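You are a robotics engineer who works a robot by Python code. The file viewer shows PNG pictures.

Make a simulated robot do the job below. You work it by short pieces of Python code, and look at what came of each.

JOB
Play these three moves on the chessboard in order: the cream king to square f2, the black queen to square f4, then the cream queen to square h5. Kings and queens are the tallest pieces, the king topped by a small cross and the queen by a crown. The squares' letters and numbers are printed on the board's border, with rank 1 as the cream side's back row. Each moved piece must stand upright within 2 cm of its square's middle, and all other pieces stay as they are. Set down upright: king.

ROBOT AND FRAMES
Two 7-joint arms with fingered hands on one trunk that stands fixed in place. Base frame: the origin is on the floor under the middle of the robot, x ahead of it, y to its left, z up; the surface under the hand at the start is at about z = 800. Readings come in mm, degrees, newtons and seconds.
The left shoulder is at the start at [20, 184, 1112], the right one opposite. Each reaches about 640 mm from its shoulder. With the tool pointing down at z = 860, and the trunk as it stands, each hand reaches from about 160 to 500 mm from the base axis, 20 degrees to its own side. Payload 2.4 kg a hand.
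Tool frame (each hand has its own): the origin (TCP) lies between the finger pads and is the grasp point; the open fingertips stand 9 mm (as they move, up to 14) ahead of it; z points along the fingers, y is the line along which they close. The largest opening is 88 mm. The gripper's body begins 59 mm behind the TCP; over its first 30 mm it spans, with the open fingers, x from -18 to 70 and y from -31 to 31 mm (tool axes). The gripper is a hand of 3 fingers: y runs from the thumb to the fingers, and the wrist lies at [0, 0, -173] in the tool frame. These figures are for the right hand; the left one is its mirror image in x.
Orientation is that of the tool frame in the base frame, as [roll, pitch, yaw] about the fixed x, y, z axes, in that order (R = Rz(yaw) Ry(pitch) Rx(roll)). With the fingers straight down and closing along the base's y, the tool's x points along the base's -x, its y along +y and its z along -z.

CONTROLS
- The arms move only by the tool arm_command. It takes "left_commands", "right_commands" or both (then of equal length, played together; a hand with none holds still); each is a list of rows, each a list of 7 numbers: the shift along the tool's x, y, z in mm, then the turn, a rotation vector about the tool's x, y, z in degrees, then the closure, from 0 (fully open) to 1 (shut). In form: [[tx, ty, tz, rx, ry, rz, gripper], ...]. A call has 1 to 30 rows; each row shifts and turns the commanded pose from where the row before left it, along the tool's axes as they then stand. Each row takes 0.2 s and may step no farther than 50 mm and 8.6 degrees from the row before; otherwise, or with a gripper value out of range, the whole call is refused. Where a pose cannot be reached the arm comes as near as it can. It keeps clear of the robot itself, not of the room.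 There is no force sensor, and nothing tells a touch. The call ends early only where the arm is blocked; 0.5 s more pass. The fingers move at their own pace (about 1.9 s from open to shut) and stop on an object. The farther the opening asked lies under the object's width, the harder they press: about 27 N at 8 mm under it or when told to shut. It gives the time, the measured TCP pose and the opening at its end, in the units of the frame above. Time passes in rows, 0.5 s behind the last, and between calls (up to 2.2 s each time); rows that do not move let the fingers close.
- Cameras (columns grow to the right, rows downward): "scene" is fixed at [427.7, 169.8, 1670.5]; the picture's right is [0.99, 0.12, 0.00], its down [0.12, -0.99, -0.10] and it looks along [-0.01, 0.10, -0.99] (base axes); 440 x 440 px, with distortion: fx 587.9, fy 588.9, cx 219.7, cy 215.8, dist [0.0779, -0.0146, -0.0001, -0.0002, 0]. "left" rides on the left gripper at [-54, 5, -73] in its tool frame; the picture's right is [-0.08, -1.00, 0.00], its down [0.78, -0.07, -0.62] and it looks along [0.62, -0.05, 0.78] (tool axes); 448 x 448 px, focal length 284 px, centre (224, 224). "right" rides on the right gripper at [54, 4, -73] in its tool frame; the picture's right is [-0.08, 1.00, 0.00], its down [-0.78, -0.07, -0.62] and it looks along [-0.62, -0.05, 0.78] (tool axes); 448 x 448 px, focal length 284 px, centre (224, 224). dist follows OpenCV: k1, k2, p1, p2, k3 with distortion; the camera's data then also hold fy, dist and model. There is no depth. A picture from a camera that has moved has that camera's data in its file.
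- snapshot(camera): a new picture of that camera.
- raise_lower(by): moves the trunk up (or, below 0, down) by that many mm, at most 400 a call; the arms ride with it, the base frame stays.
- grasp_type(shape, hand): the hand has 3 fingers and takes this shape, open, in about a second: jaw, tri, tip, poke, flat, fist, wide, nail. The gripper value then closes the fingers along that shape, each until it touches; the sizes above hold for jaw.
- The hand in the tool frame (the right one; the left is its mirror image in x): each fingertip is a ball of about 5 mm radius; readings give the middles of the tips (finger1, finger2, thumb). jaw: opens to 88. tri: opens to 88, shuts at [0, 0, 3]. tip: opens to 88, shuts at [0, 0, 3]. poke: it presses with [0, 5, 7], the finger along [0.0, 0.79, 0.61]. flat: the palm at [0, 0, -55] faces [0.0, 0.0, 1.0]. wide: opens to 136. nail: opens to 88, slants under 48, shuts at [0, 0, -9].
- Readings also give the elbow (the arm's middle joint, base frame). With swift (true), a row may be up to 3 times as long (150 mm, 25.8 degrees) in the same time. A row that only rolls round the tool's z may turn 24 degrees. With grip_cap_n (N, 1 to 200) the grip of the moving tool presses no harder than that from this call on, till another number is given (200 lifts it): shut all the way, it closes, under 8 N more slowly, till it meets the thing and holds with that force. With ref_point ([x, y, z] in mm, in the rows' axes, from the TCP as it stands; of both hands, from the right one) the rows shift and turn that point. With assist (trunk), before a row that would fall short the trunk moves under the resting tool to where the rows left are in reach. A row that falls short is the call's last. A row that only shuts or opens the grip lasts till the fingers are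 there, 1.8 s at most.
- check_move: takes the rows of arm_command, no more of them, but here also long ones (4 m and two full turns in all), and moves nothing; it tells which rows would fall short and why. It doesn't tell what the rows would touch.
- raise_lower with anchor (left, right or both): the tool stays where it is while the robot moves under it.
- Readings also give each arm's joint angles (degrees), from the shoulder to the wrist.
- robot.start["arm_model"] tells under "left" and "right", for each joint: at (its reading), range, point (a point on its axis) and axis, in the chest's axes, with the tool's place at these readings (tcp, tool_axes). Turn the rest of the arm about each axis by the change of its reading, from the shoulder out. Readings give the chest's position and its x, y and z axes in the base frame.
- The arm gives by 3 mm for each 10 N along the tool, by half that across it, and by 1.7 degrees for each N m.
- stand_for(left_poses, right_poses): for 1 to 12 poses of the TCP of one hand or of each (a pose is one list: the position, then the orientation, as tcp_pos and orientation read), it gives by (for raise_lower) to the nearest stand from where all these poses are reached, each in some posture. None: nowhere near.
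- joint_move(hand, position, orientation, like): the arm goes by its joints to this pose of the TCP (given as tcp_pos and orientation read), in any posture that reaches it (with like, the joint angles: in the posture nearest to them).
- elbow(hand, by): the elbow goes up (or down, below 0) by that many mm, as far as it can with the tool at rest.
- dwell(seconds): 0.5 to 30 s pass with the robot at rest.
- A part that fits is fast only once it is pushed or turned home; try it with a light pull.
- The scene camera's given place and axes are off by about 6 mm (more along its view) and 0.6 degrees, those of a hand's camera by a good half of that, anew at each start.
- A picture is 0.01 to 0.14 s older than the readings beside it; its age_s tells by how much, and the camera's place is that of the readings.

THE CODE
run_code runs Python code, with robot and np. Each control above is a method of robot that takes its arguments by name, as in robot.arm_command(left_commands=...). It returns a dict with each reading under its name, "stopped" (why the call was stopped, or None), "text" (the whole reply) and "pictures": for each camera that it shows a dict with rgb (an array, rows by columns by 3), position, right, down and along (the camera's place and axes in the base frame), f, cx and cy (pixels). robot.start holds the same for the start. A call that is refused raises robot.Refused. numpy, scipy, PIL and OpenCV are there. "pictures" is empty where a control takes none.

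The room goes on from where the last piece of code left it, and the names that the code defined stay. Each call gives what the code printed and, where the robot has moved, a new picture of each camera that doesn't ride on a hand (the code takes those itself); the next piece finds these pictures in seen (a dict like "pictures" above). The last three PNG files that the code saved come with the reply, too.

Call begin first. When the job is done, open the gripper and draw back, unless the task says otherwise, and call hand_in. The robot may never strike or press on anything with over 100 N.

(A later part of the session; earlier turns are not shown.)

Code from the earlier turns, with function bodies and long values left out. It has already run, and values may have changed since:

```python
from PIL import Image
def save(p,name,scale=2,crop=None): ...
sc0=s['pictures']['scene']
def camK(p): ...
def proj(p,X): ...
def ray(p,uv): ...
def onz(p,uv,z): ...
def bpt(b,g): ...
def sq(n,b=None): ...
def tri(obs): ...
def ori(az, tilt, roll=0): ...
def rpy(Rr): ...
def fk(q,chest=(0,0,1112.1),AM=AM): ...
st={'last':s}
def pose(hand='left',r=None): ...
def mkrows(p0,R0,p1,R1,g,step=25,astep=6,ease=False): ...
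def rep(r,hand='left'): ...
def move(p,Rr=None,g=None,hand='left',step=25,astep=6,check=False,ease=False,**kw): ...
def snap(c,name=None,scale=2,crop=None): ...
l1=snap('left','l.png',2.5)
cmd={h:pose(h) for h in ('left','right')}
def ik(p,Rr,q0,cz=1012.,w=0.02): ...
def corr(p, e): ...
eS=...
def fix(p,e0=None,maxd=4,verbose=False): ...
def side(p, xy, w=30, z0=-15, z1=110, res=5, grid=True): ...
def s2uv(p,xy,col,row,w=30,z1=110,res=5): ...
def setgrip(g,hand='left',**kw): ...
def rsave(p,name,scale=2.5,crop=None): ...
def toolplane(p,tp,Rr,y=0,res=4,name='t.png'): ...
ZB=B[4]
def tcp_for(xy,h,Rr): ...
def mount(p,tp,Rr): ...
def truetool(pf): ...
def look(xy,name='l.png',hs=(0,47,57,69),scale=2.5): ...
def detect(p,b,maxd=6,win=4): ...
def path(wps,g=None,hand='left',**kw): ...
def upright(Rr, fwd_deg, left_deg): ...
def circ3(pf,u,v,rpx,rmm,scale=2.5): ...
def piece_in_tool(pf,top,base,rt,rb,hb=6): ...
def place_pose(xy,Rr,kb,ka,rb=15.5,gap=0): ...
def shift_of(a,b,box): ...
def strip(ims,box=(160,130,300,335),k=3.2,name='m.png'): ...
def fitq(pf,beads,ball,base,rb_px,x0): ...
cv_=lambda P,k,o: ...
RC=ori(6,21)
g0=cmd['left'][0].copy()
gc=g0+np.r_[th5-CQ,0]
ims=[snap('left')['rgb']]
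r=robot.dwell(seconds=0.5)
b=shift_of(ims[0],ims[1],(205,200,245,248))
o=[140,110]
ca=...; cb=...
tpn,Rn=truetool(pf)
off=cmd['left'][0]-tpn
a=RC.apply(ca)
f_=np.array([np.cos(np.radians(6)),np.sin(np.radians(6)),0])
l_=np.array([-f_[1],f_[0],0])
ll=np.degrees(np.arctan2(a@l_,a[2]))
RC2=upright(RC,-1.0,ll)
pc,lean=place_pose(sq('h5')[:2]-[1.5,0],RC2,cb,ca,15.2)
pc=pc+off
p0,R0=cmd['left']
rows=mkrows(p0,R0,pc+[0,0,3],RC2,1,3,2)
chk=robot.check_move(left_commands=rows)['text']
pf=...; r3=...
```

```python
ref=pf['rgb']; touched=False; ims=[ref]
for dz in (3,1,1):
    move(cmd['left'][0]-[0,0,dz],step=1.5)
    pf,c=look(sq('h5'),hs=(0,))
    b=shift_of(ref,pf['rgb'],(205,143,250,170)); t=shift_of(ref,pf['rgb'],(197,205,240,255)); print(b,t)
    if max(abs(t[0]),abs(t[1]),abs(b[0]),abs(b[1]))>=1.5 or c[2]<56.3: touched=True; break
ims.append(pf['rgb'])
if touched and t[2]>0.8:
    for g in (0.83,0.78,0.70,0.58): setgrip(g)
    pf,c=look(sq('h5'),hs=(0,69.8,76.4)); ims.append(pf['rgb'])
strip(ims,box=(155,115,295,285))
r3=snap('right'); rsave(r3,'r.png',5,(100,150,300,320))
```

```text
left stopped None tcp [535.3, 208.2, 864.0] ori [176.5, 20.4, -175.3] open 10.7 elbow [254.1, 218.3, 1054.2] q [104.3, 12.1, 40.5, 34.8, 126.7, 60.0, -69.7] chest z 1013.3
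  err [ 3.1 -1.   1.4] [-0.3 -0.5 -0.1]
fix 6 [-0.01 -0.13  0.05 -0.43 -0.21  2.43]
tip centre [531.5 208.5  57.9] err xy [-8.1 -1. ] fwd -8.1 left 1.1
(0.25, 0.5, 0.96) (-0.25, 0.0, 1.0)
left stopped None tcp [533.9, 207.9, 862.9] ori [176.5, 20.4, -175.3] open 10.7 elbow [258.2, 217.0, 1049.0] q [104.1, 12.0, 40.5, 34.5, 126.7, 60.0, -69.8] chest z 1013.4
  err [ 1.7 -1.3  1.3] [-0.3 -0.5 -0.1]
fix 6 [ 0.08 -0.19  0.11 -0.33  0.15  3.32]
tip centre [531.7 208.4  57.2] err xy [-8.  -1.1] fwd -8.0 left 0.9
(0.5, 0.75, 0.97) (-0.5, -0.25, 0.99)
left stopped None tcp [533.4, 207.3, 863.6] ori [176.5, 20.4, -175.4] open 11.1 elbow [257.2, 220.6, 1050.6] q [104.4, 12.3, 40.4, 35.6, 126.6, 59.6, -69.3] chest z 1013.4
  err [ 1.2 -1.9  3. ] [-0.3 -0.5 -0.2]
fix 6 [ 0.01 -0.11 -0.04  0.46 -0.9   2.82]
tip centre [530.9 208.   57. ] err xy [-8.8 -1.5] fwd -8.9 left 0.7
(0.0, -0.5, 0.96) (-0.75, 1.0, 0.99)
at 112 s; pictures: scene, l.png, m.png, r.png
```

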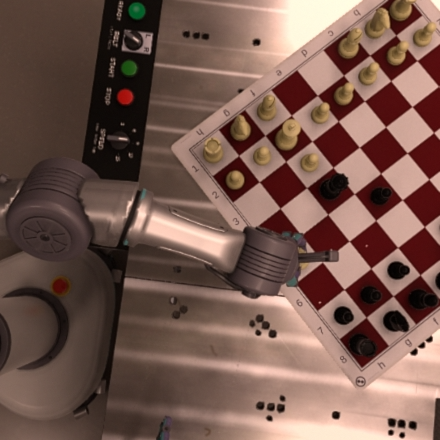

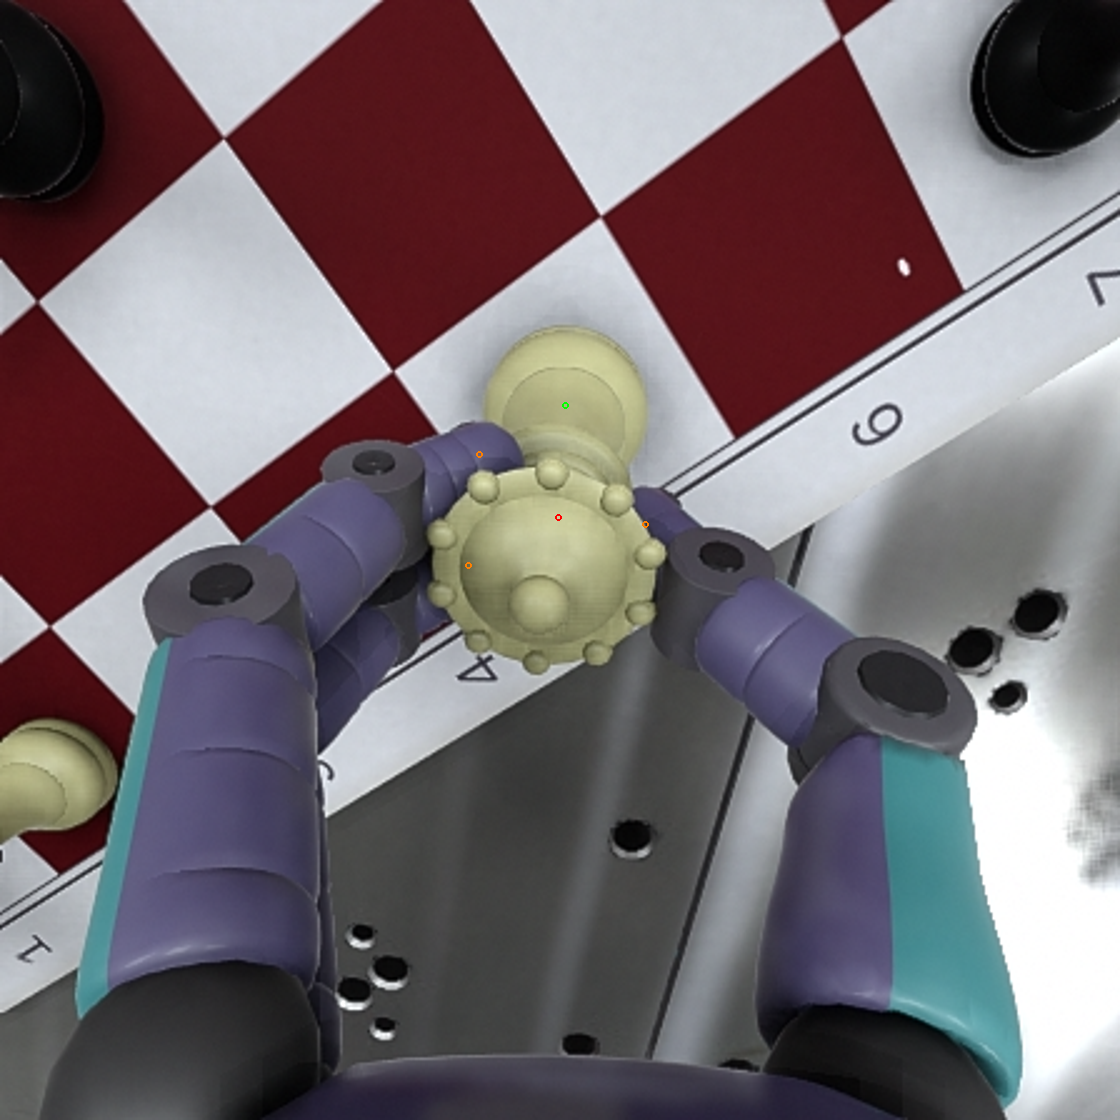

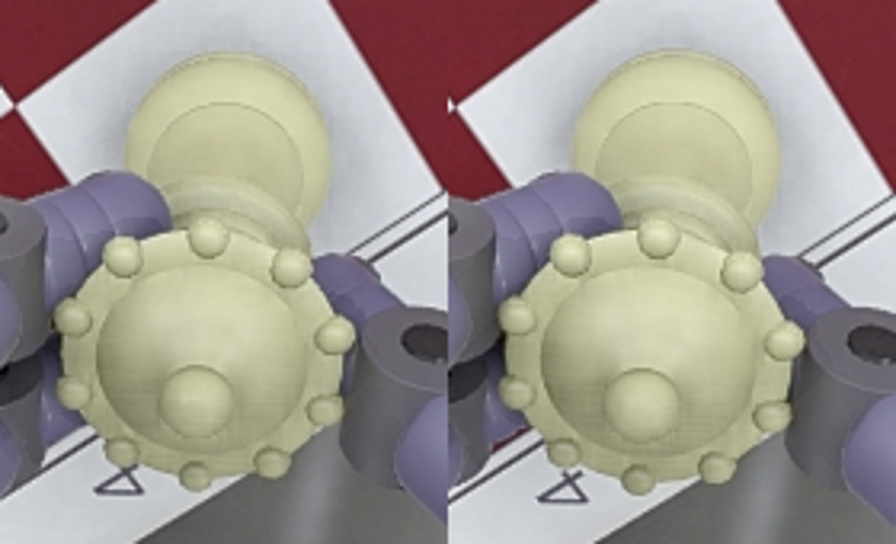

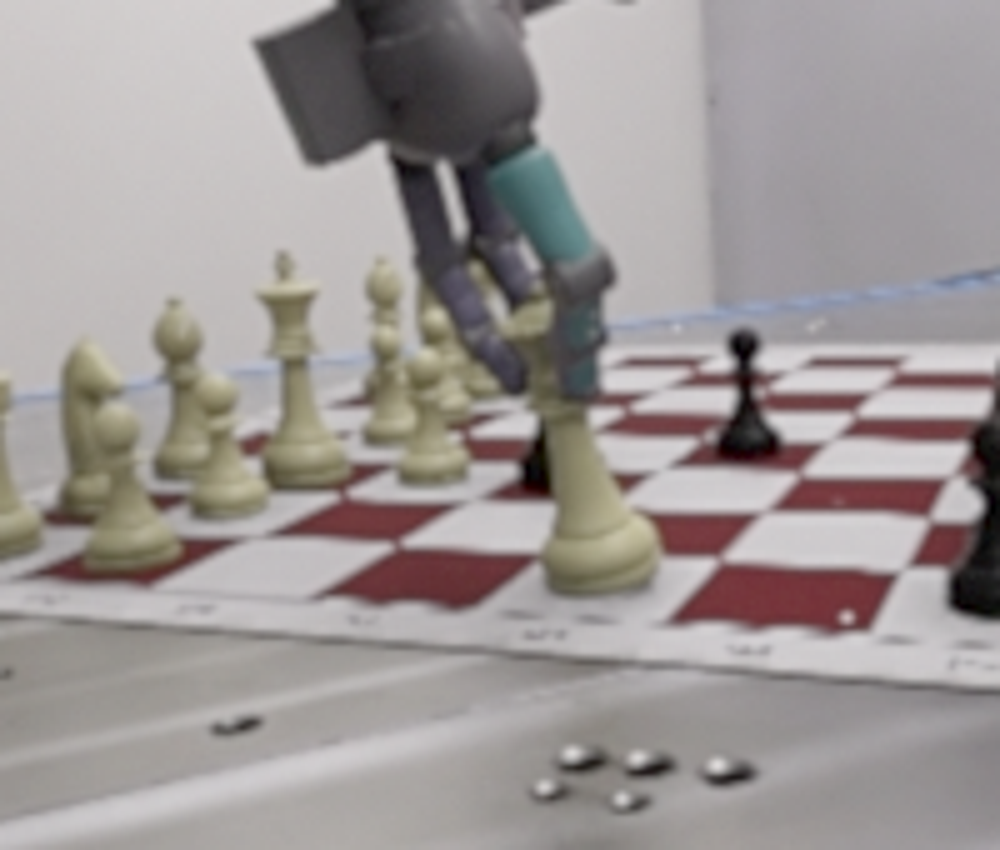

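```python
ims=[pf['rgb']]
for g in (0.83,0.78,0.70,0.58): setgrip(g)
pf,c=look(sq('h5'),hs=(0,69.8,76.4))
r3=snap('right'); rsave(r3,'r.png',5,(100,150,300,320))
```

```text
g 0.83 open 14.0 tips [[-8.0, 11.9, 3.7], [8.0, 12.7, 2.6], [-0.4, -13.2, 2.1]] None
g 0.78 open 18.9 tips [[-8.3, 15.6, 3.3], [8.1, 14.0, 2.6], [-0.1, -14.2, 2.3]] None
g 0.7 open 26.4 tips [[-8.0, 17.9, 4.2], [7.9, 18.0, 2.9], [-0.3, -18.5, 2.3]] None
g 0.58 open 36.1 tips [[-7.4, 23.6, 4.1], [8.2, 22.7, 3.2], [0.2, -23.8, 3.7]] None
few corners 3
tip centre [530.8 208.   56.4] err xy [-8.9 -1.5] fwd -9.0 left 0.8
at 115 s; pictures: scene, l.png, r.png
```

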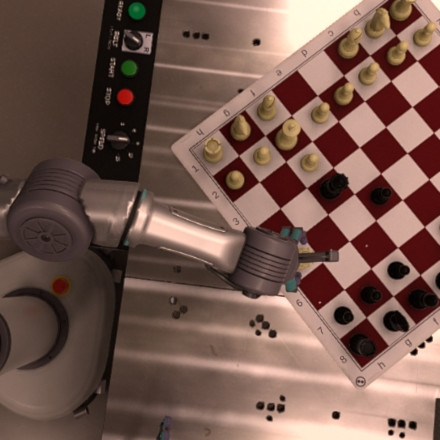

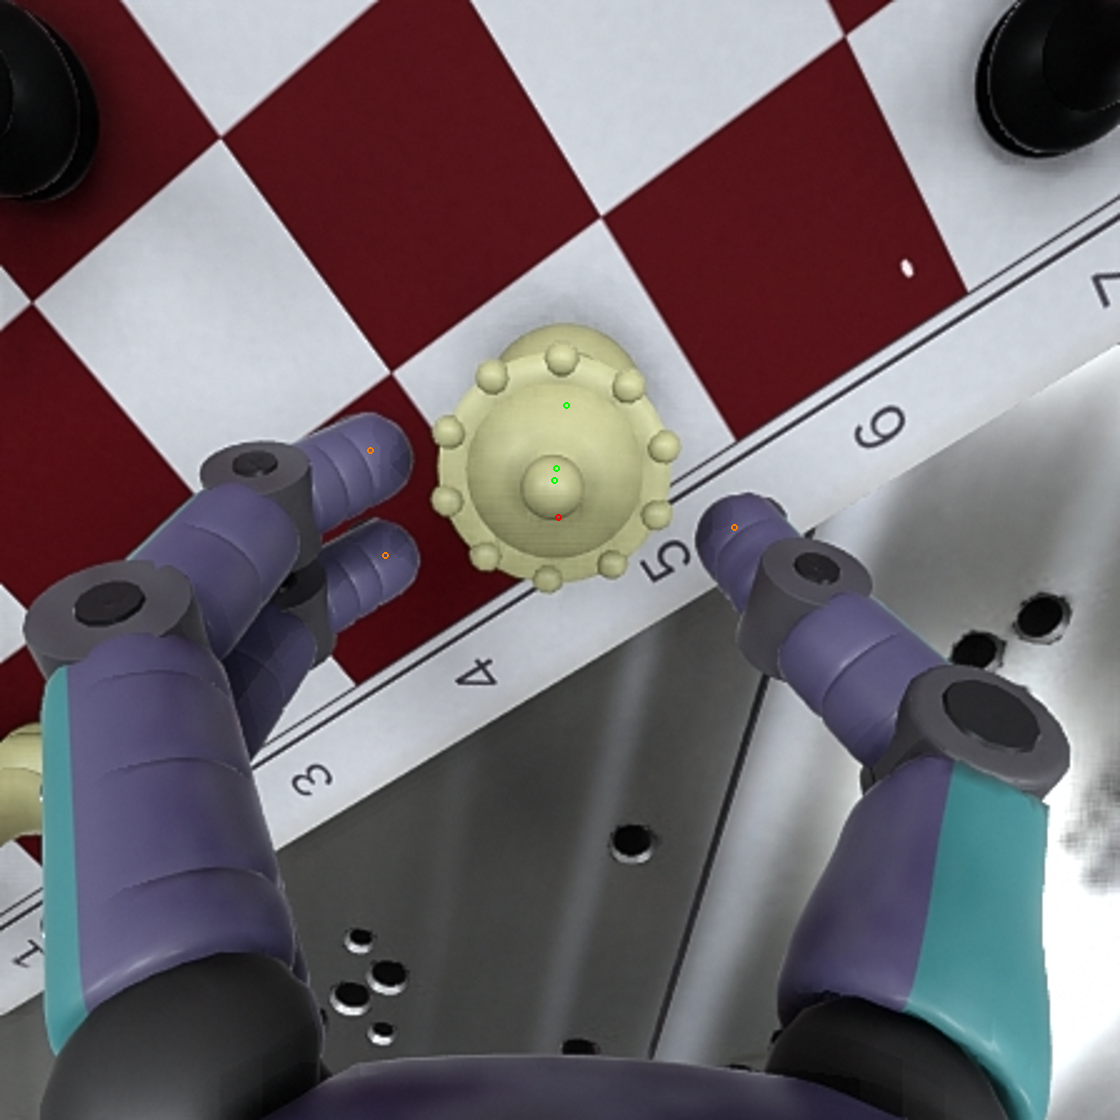

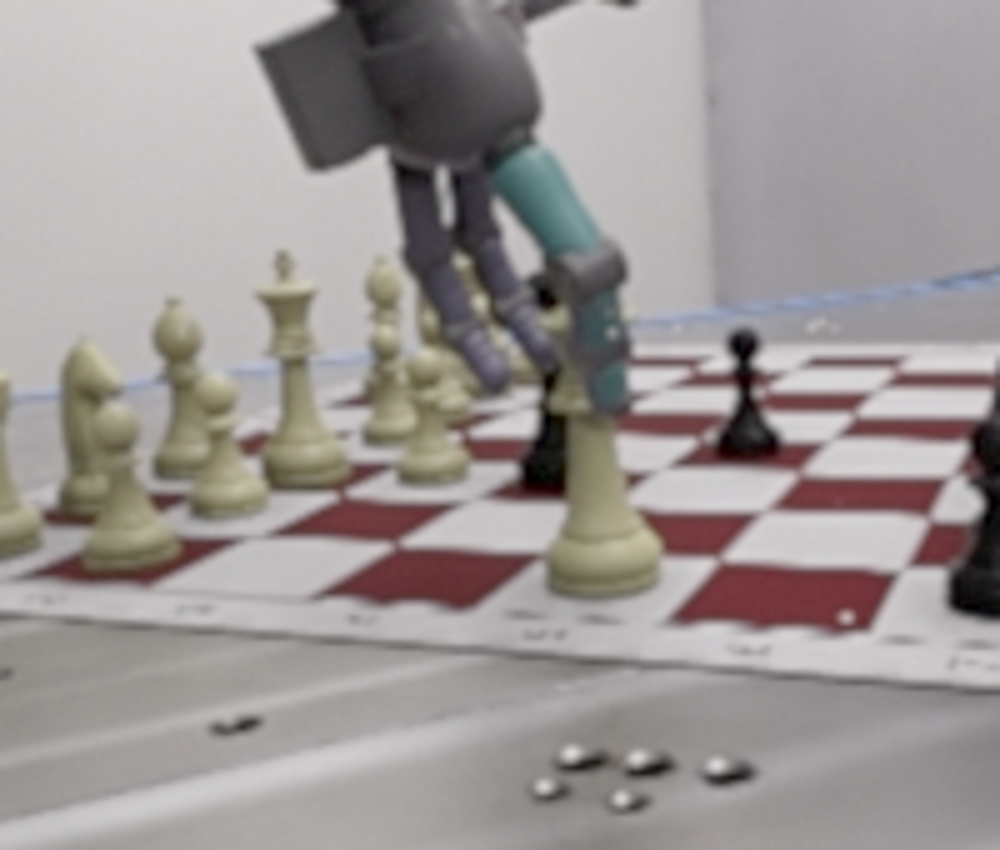

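```python
setgrip(0.3)
p=cmd['left'][0]
path([(p+[-18,0,45],None,10),(p+[-70,20,110],ori(8,30),15)],g=0.3)
setgrip(0.0,grip_cap_n=200)
move([400,300,1010],ori(12,55))
sc=snap('scene')
d=np.abs(sc['rgb'].astype(int)-sc0['rgb'].astype(int)).max(2); d=np.clip(d*3,0,255).astype(np.uint8)
Image.fromarray(np.hstack([sc['rgb'][:400,170:],np.dstack([d]*3)[:400,170:]])).resize((1350,1000),Image.BICUBIC).save('s.png')
vf=fix(snap('left','l.png',2.5),verbose=True)
```

```text
g 0.3 open 58.6 tips [[-7.8, 36.3, 3.9], [7.6, 36.0, 3.2], [0.4, -36.2, 3.1]] None
left stopped None tcp [463.3, 227.1, 971.7] ori [-179.9, 30.1, -172.1] open 58.5 elbow [172.6, 288.4, 1168.9] q [142.0, 28.3, 28.8, 85.1, 118.6, 48.2, -48.0] chest z 1011.8
  err [ 1.1 -2.1  1.1]
g 0.0 open 87.5 tips [[-8.9, 49.7, 3.5], [8.0, 50.1, 2.8], [0.0, -50.9, 3.3]] None
left stopped None tcp [401.4, 297.4, 1012.1] ori [-179.5, 55.0, -167.7] open 87.6 elbow [71.3, 377.3, 1147.9] q [168.8, 56.1, 17.6, 120.5, 66.9, 47.9, -15.0] chest z 1014.8
  err [ 1.4 -2.6  2.1] [-0.3 -0.1 -0.1]
fix 35 [ 0.09 -0.06  0.08  0.3  -1.09  0.32]
at 121 s; pictures: scene, s.png, l.png
```

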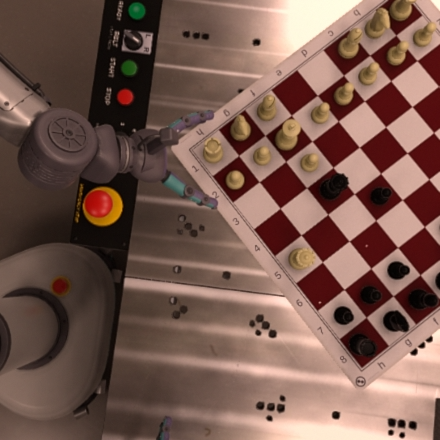

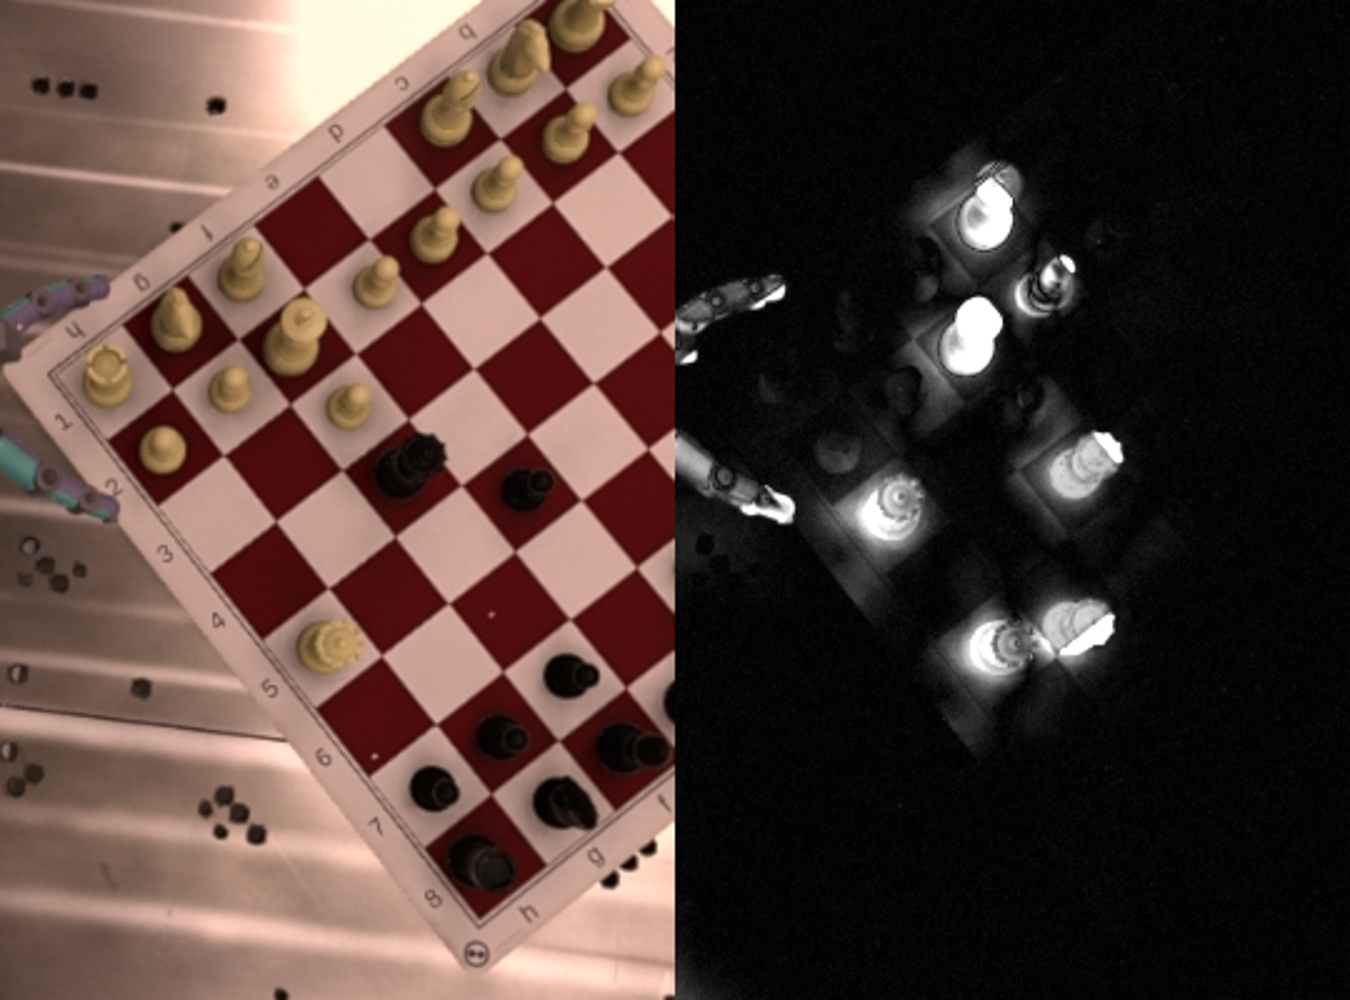

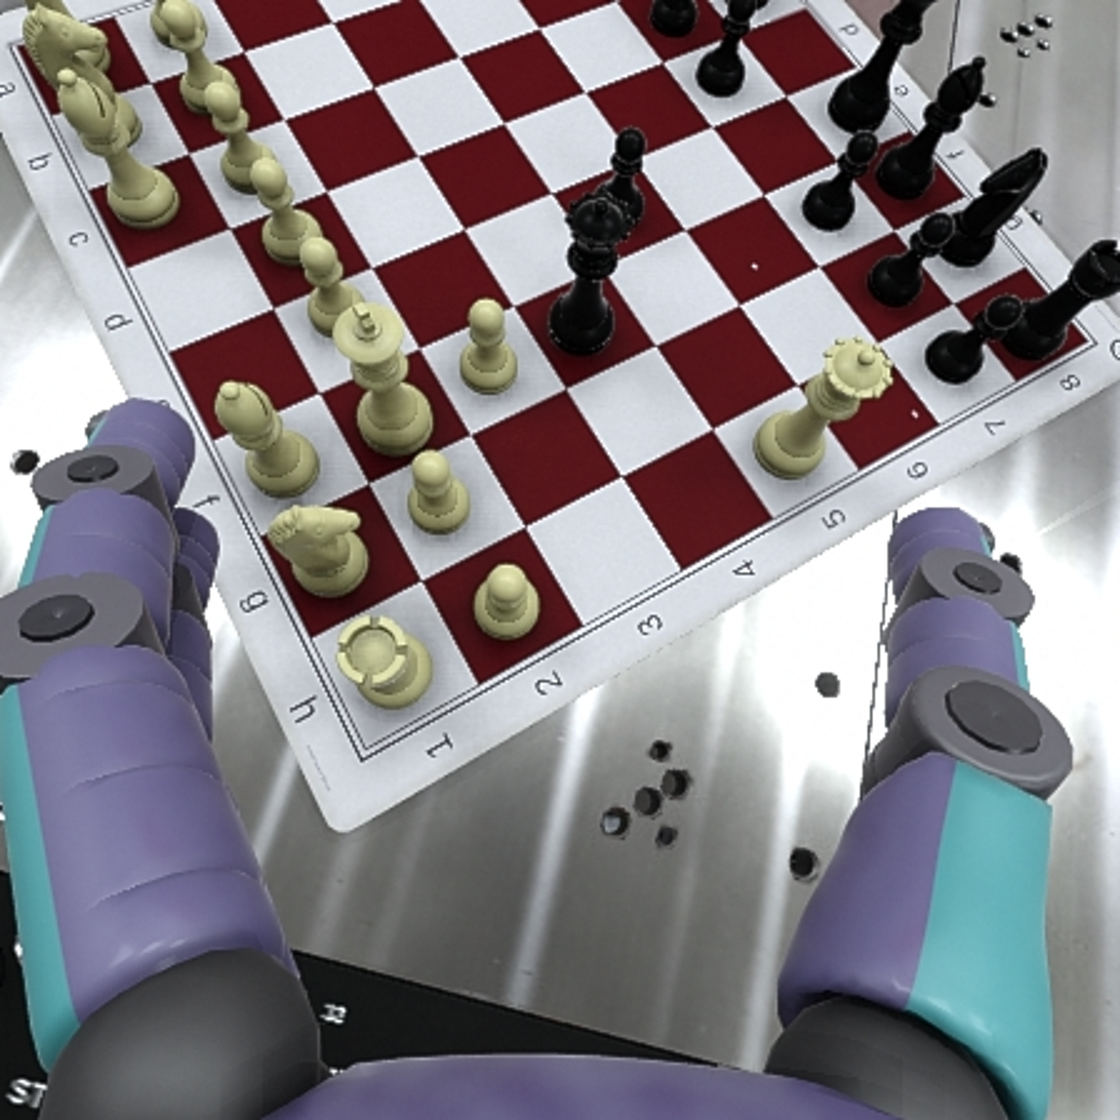

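```python
SCf=corr(sc,eS)
def uv(p,k): return (np.array(p)+.5)/k-.5
for n,name,a,b in (('f2','king',(302,322),(368,333)),('h5','cream queen',(343,643),(866,356))):
    X,e=tri([(SCf,uv(a,2.5)+[170,0]),(vf,uv(b,2.5))]); print(name,X,e,'off',np.linalg.norm(X[:2]-sq(n)[:2]).round(1))
X=onz(vf,[uv((581,322),2.5)],ZB+5)[0]; print('black queen',X.round(1),np.linalg.norm(X[:2]-sq('f4')[:2]).round(1))
X,e=tri([(SCf,uv((387,268),2.5)+[170,0]),(vf,uv((317,255),2.5))]); print('e2 pawn',X,e,'moved',np.linalg.norm(X[:2]-[540.3,421.4]).round(1))
move(cmd['right'][0]+[-80,0,70],hand='right')
r=robot.raise_lower(by=60); rep(r)
for h in ('left','right'): cmd[h]=pose(h)
move([400,320,1070],ori(15,70))
ve=snap('left'); sc=snap('scene')
Image.fromarray(np.hstack([l1['rgb'],ve['rgb']])).resize((1792,896),Image.BICUBIC).save('l.png')
Image.fromarray(np.hstack([sc0['rgb'][:240,60:170],sc['rgb'][:240,60:170]])).resize((660,720),Image.BICUBIC).save('s.png')
```

```text
king [500.3 383.4 872.5] [0.5, 0.5] off 6.0
cream queen [540.6 209.7 878.8] [0.3, 0.3] off 0.9
black queen [573.9 317.1 807.2] 2.5
e2 pawn [548.1 428.3 840.7] [0.1, 0.1] moved 10.4
right stopped None tcp [350.7, -40.4, 967.3] ori [-179.8, 42.3, -111.9] open 88.1 elbow [177.1, -334.0, 1119.0] q [126.6, 43.1, 63.9, 112.6, -59.2, -39.1, -99.9] chest z 1014.8
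  err [ 0.7 -0.4  0.3] [ 0.2 -0.2 -0. ]
left stopped None tcp [401.8, 299.1, 1069.6] ori [-179.4, 54.8, -167.6] open 87.6 elbow [71.0, 379.8, 1202.9] q [168.5, 56.9, 18.5, 120.2, 67.3, 48.6, -15.9] chest z 1073.2
left stopped None tcp [399.0, 319.1, 1072.4] ori [179.3, 70.4, -165.6] open 87.6 elbow [65.4, 412.0, 1135.6] q [161.9, 74.9, 25.9, 128.9, 36.3, 60.0, -7.8] chest z 1073.2
  err [-1.  -0.9  2.4] [ 0.3 -0.3  0.1]
at 125 s; pictures: scene, l.png, s.png
```

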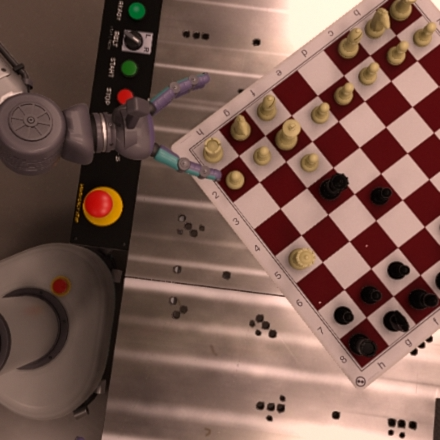

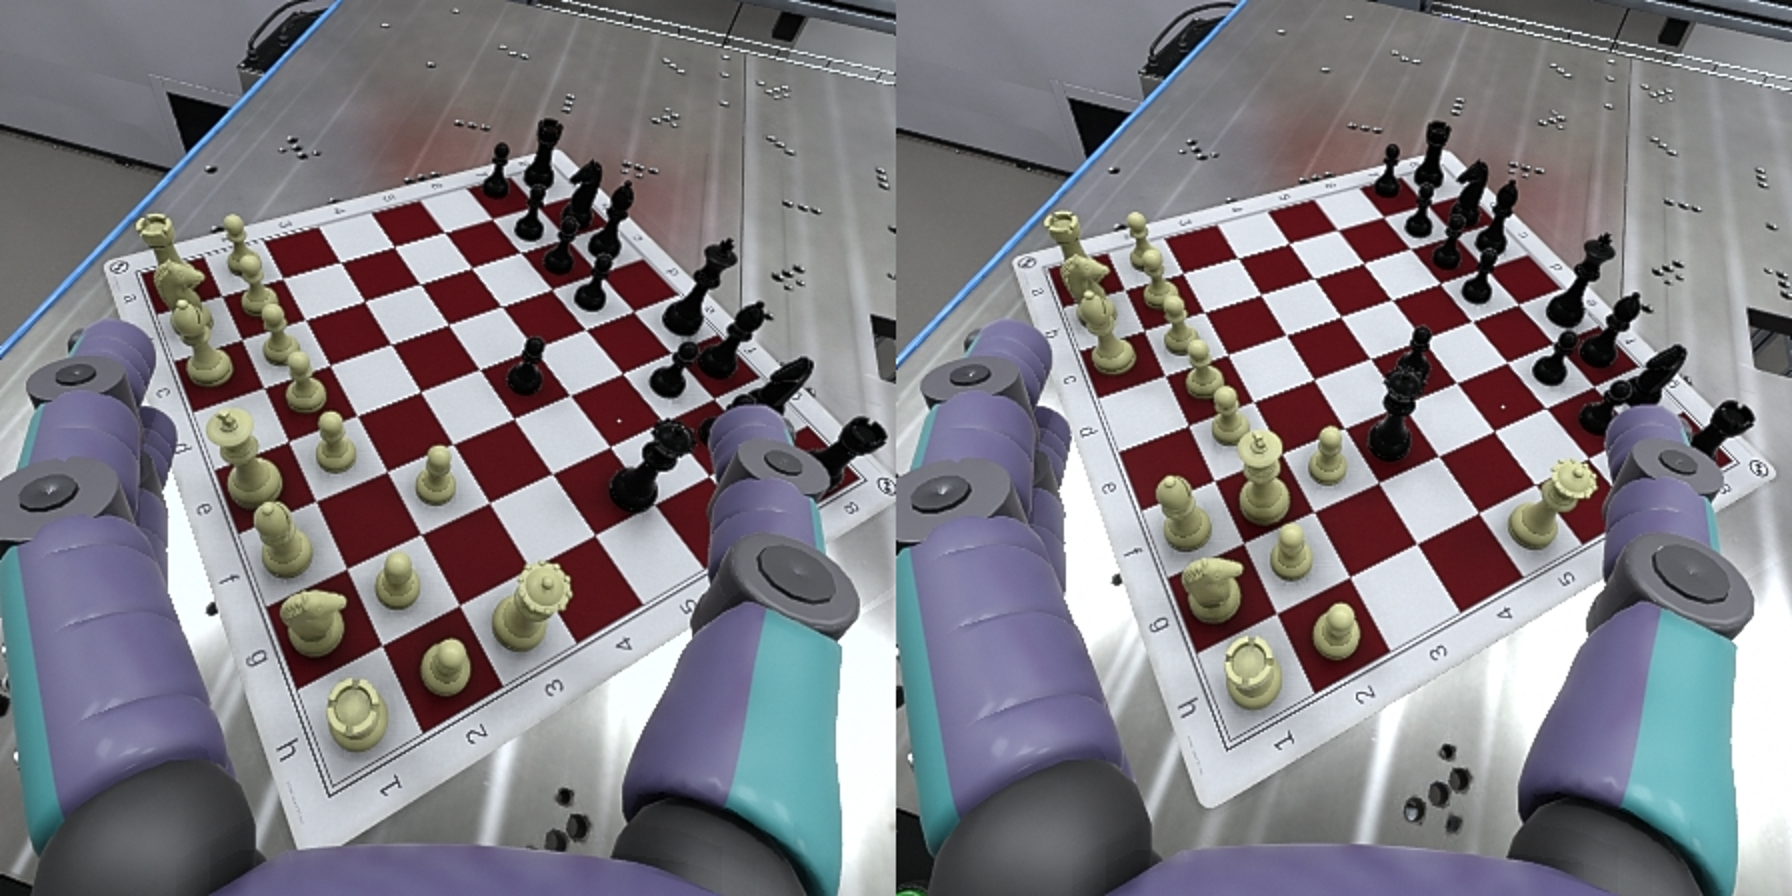

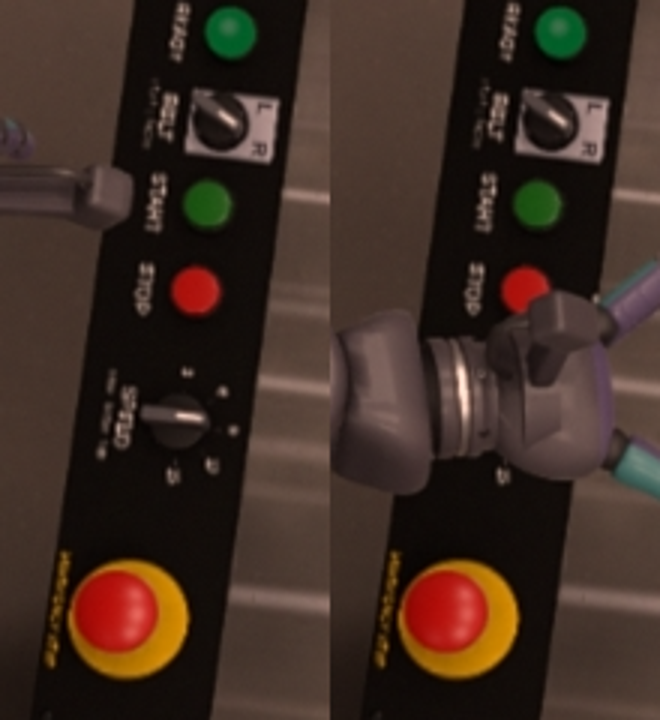

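Request:
hand_in()

```text
Handed in.
```

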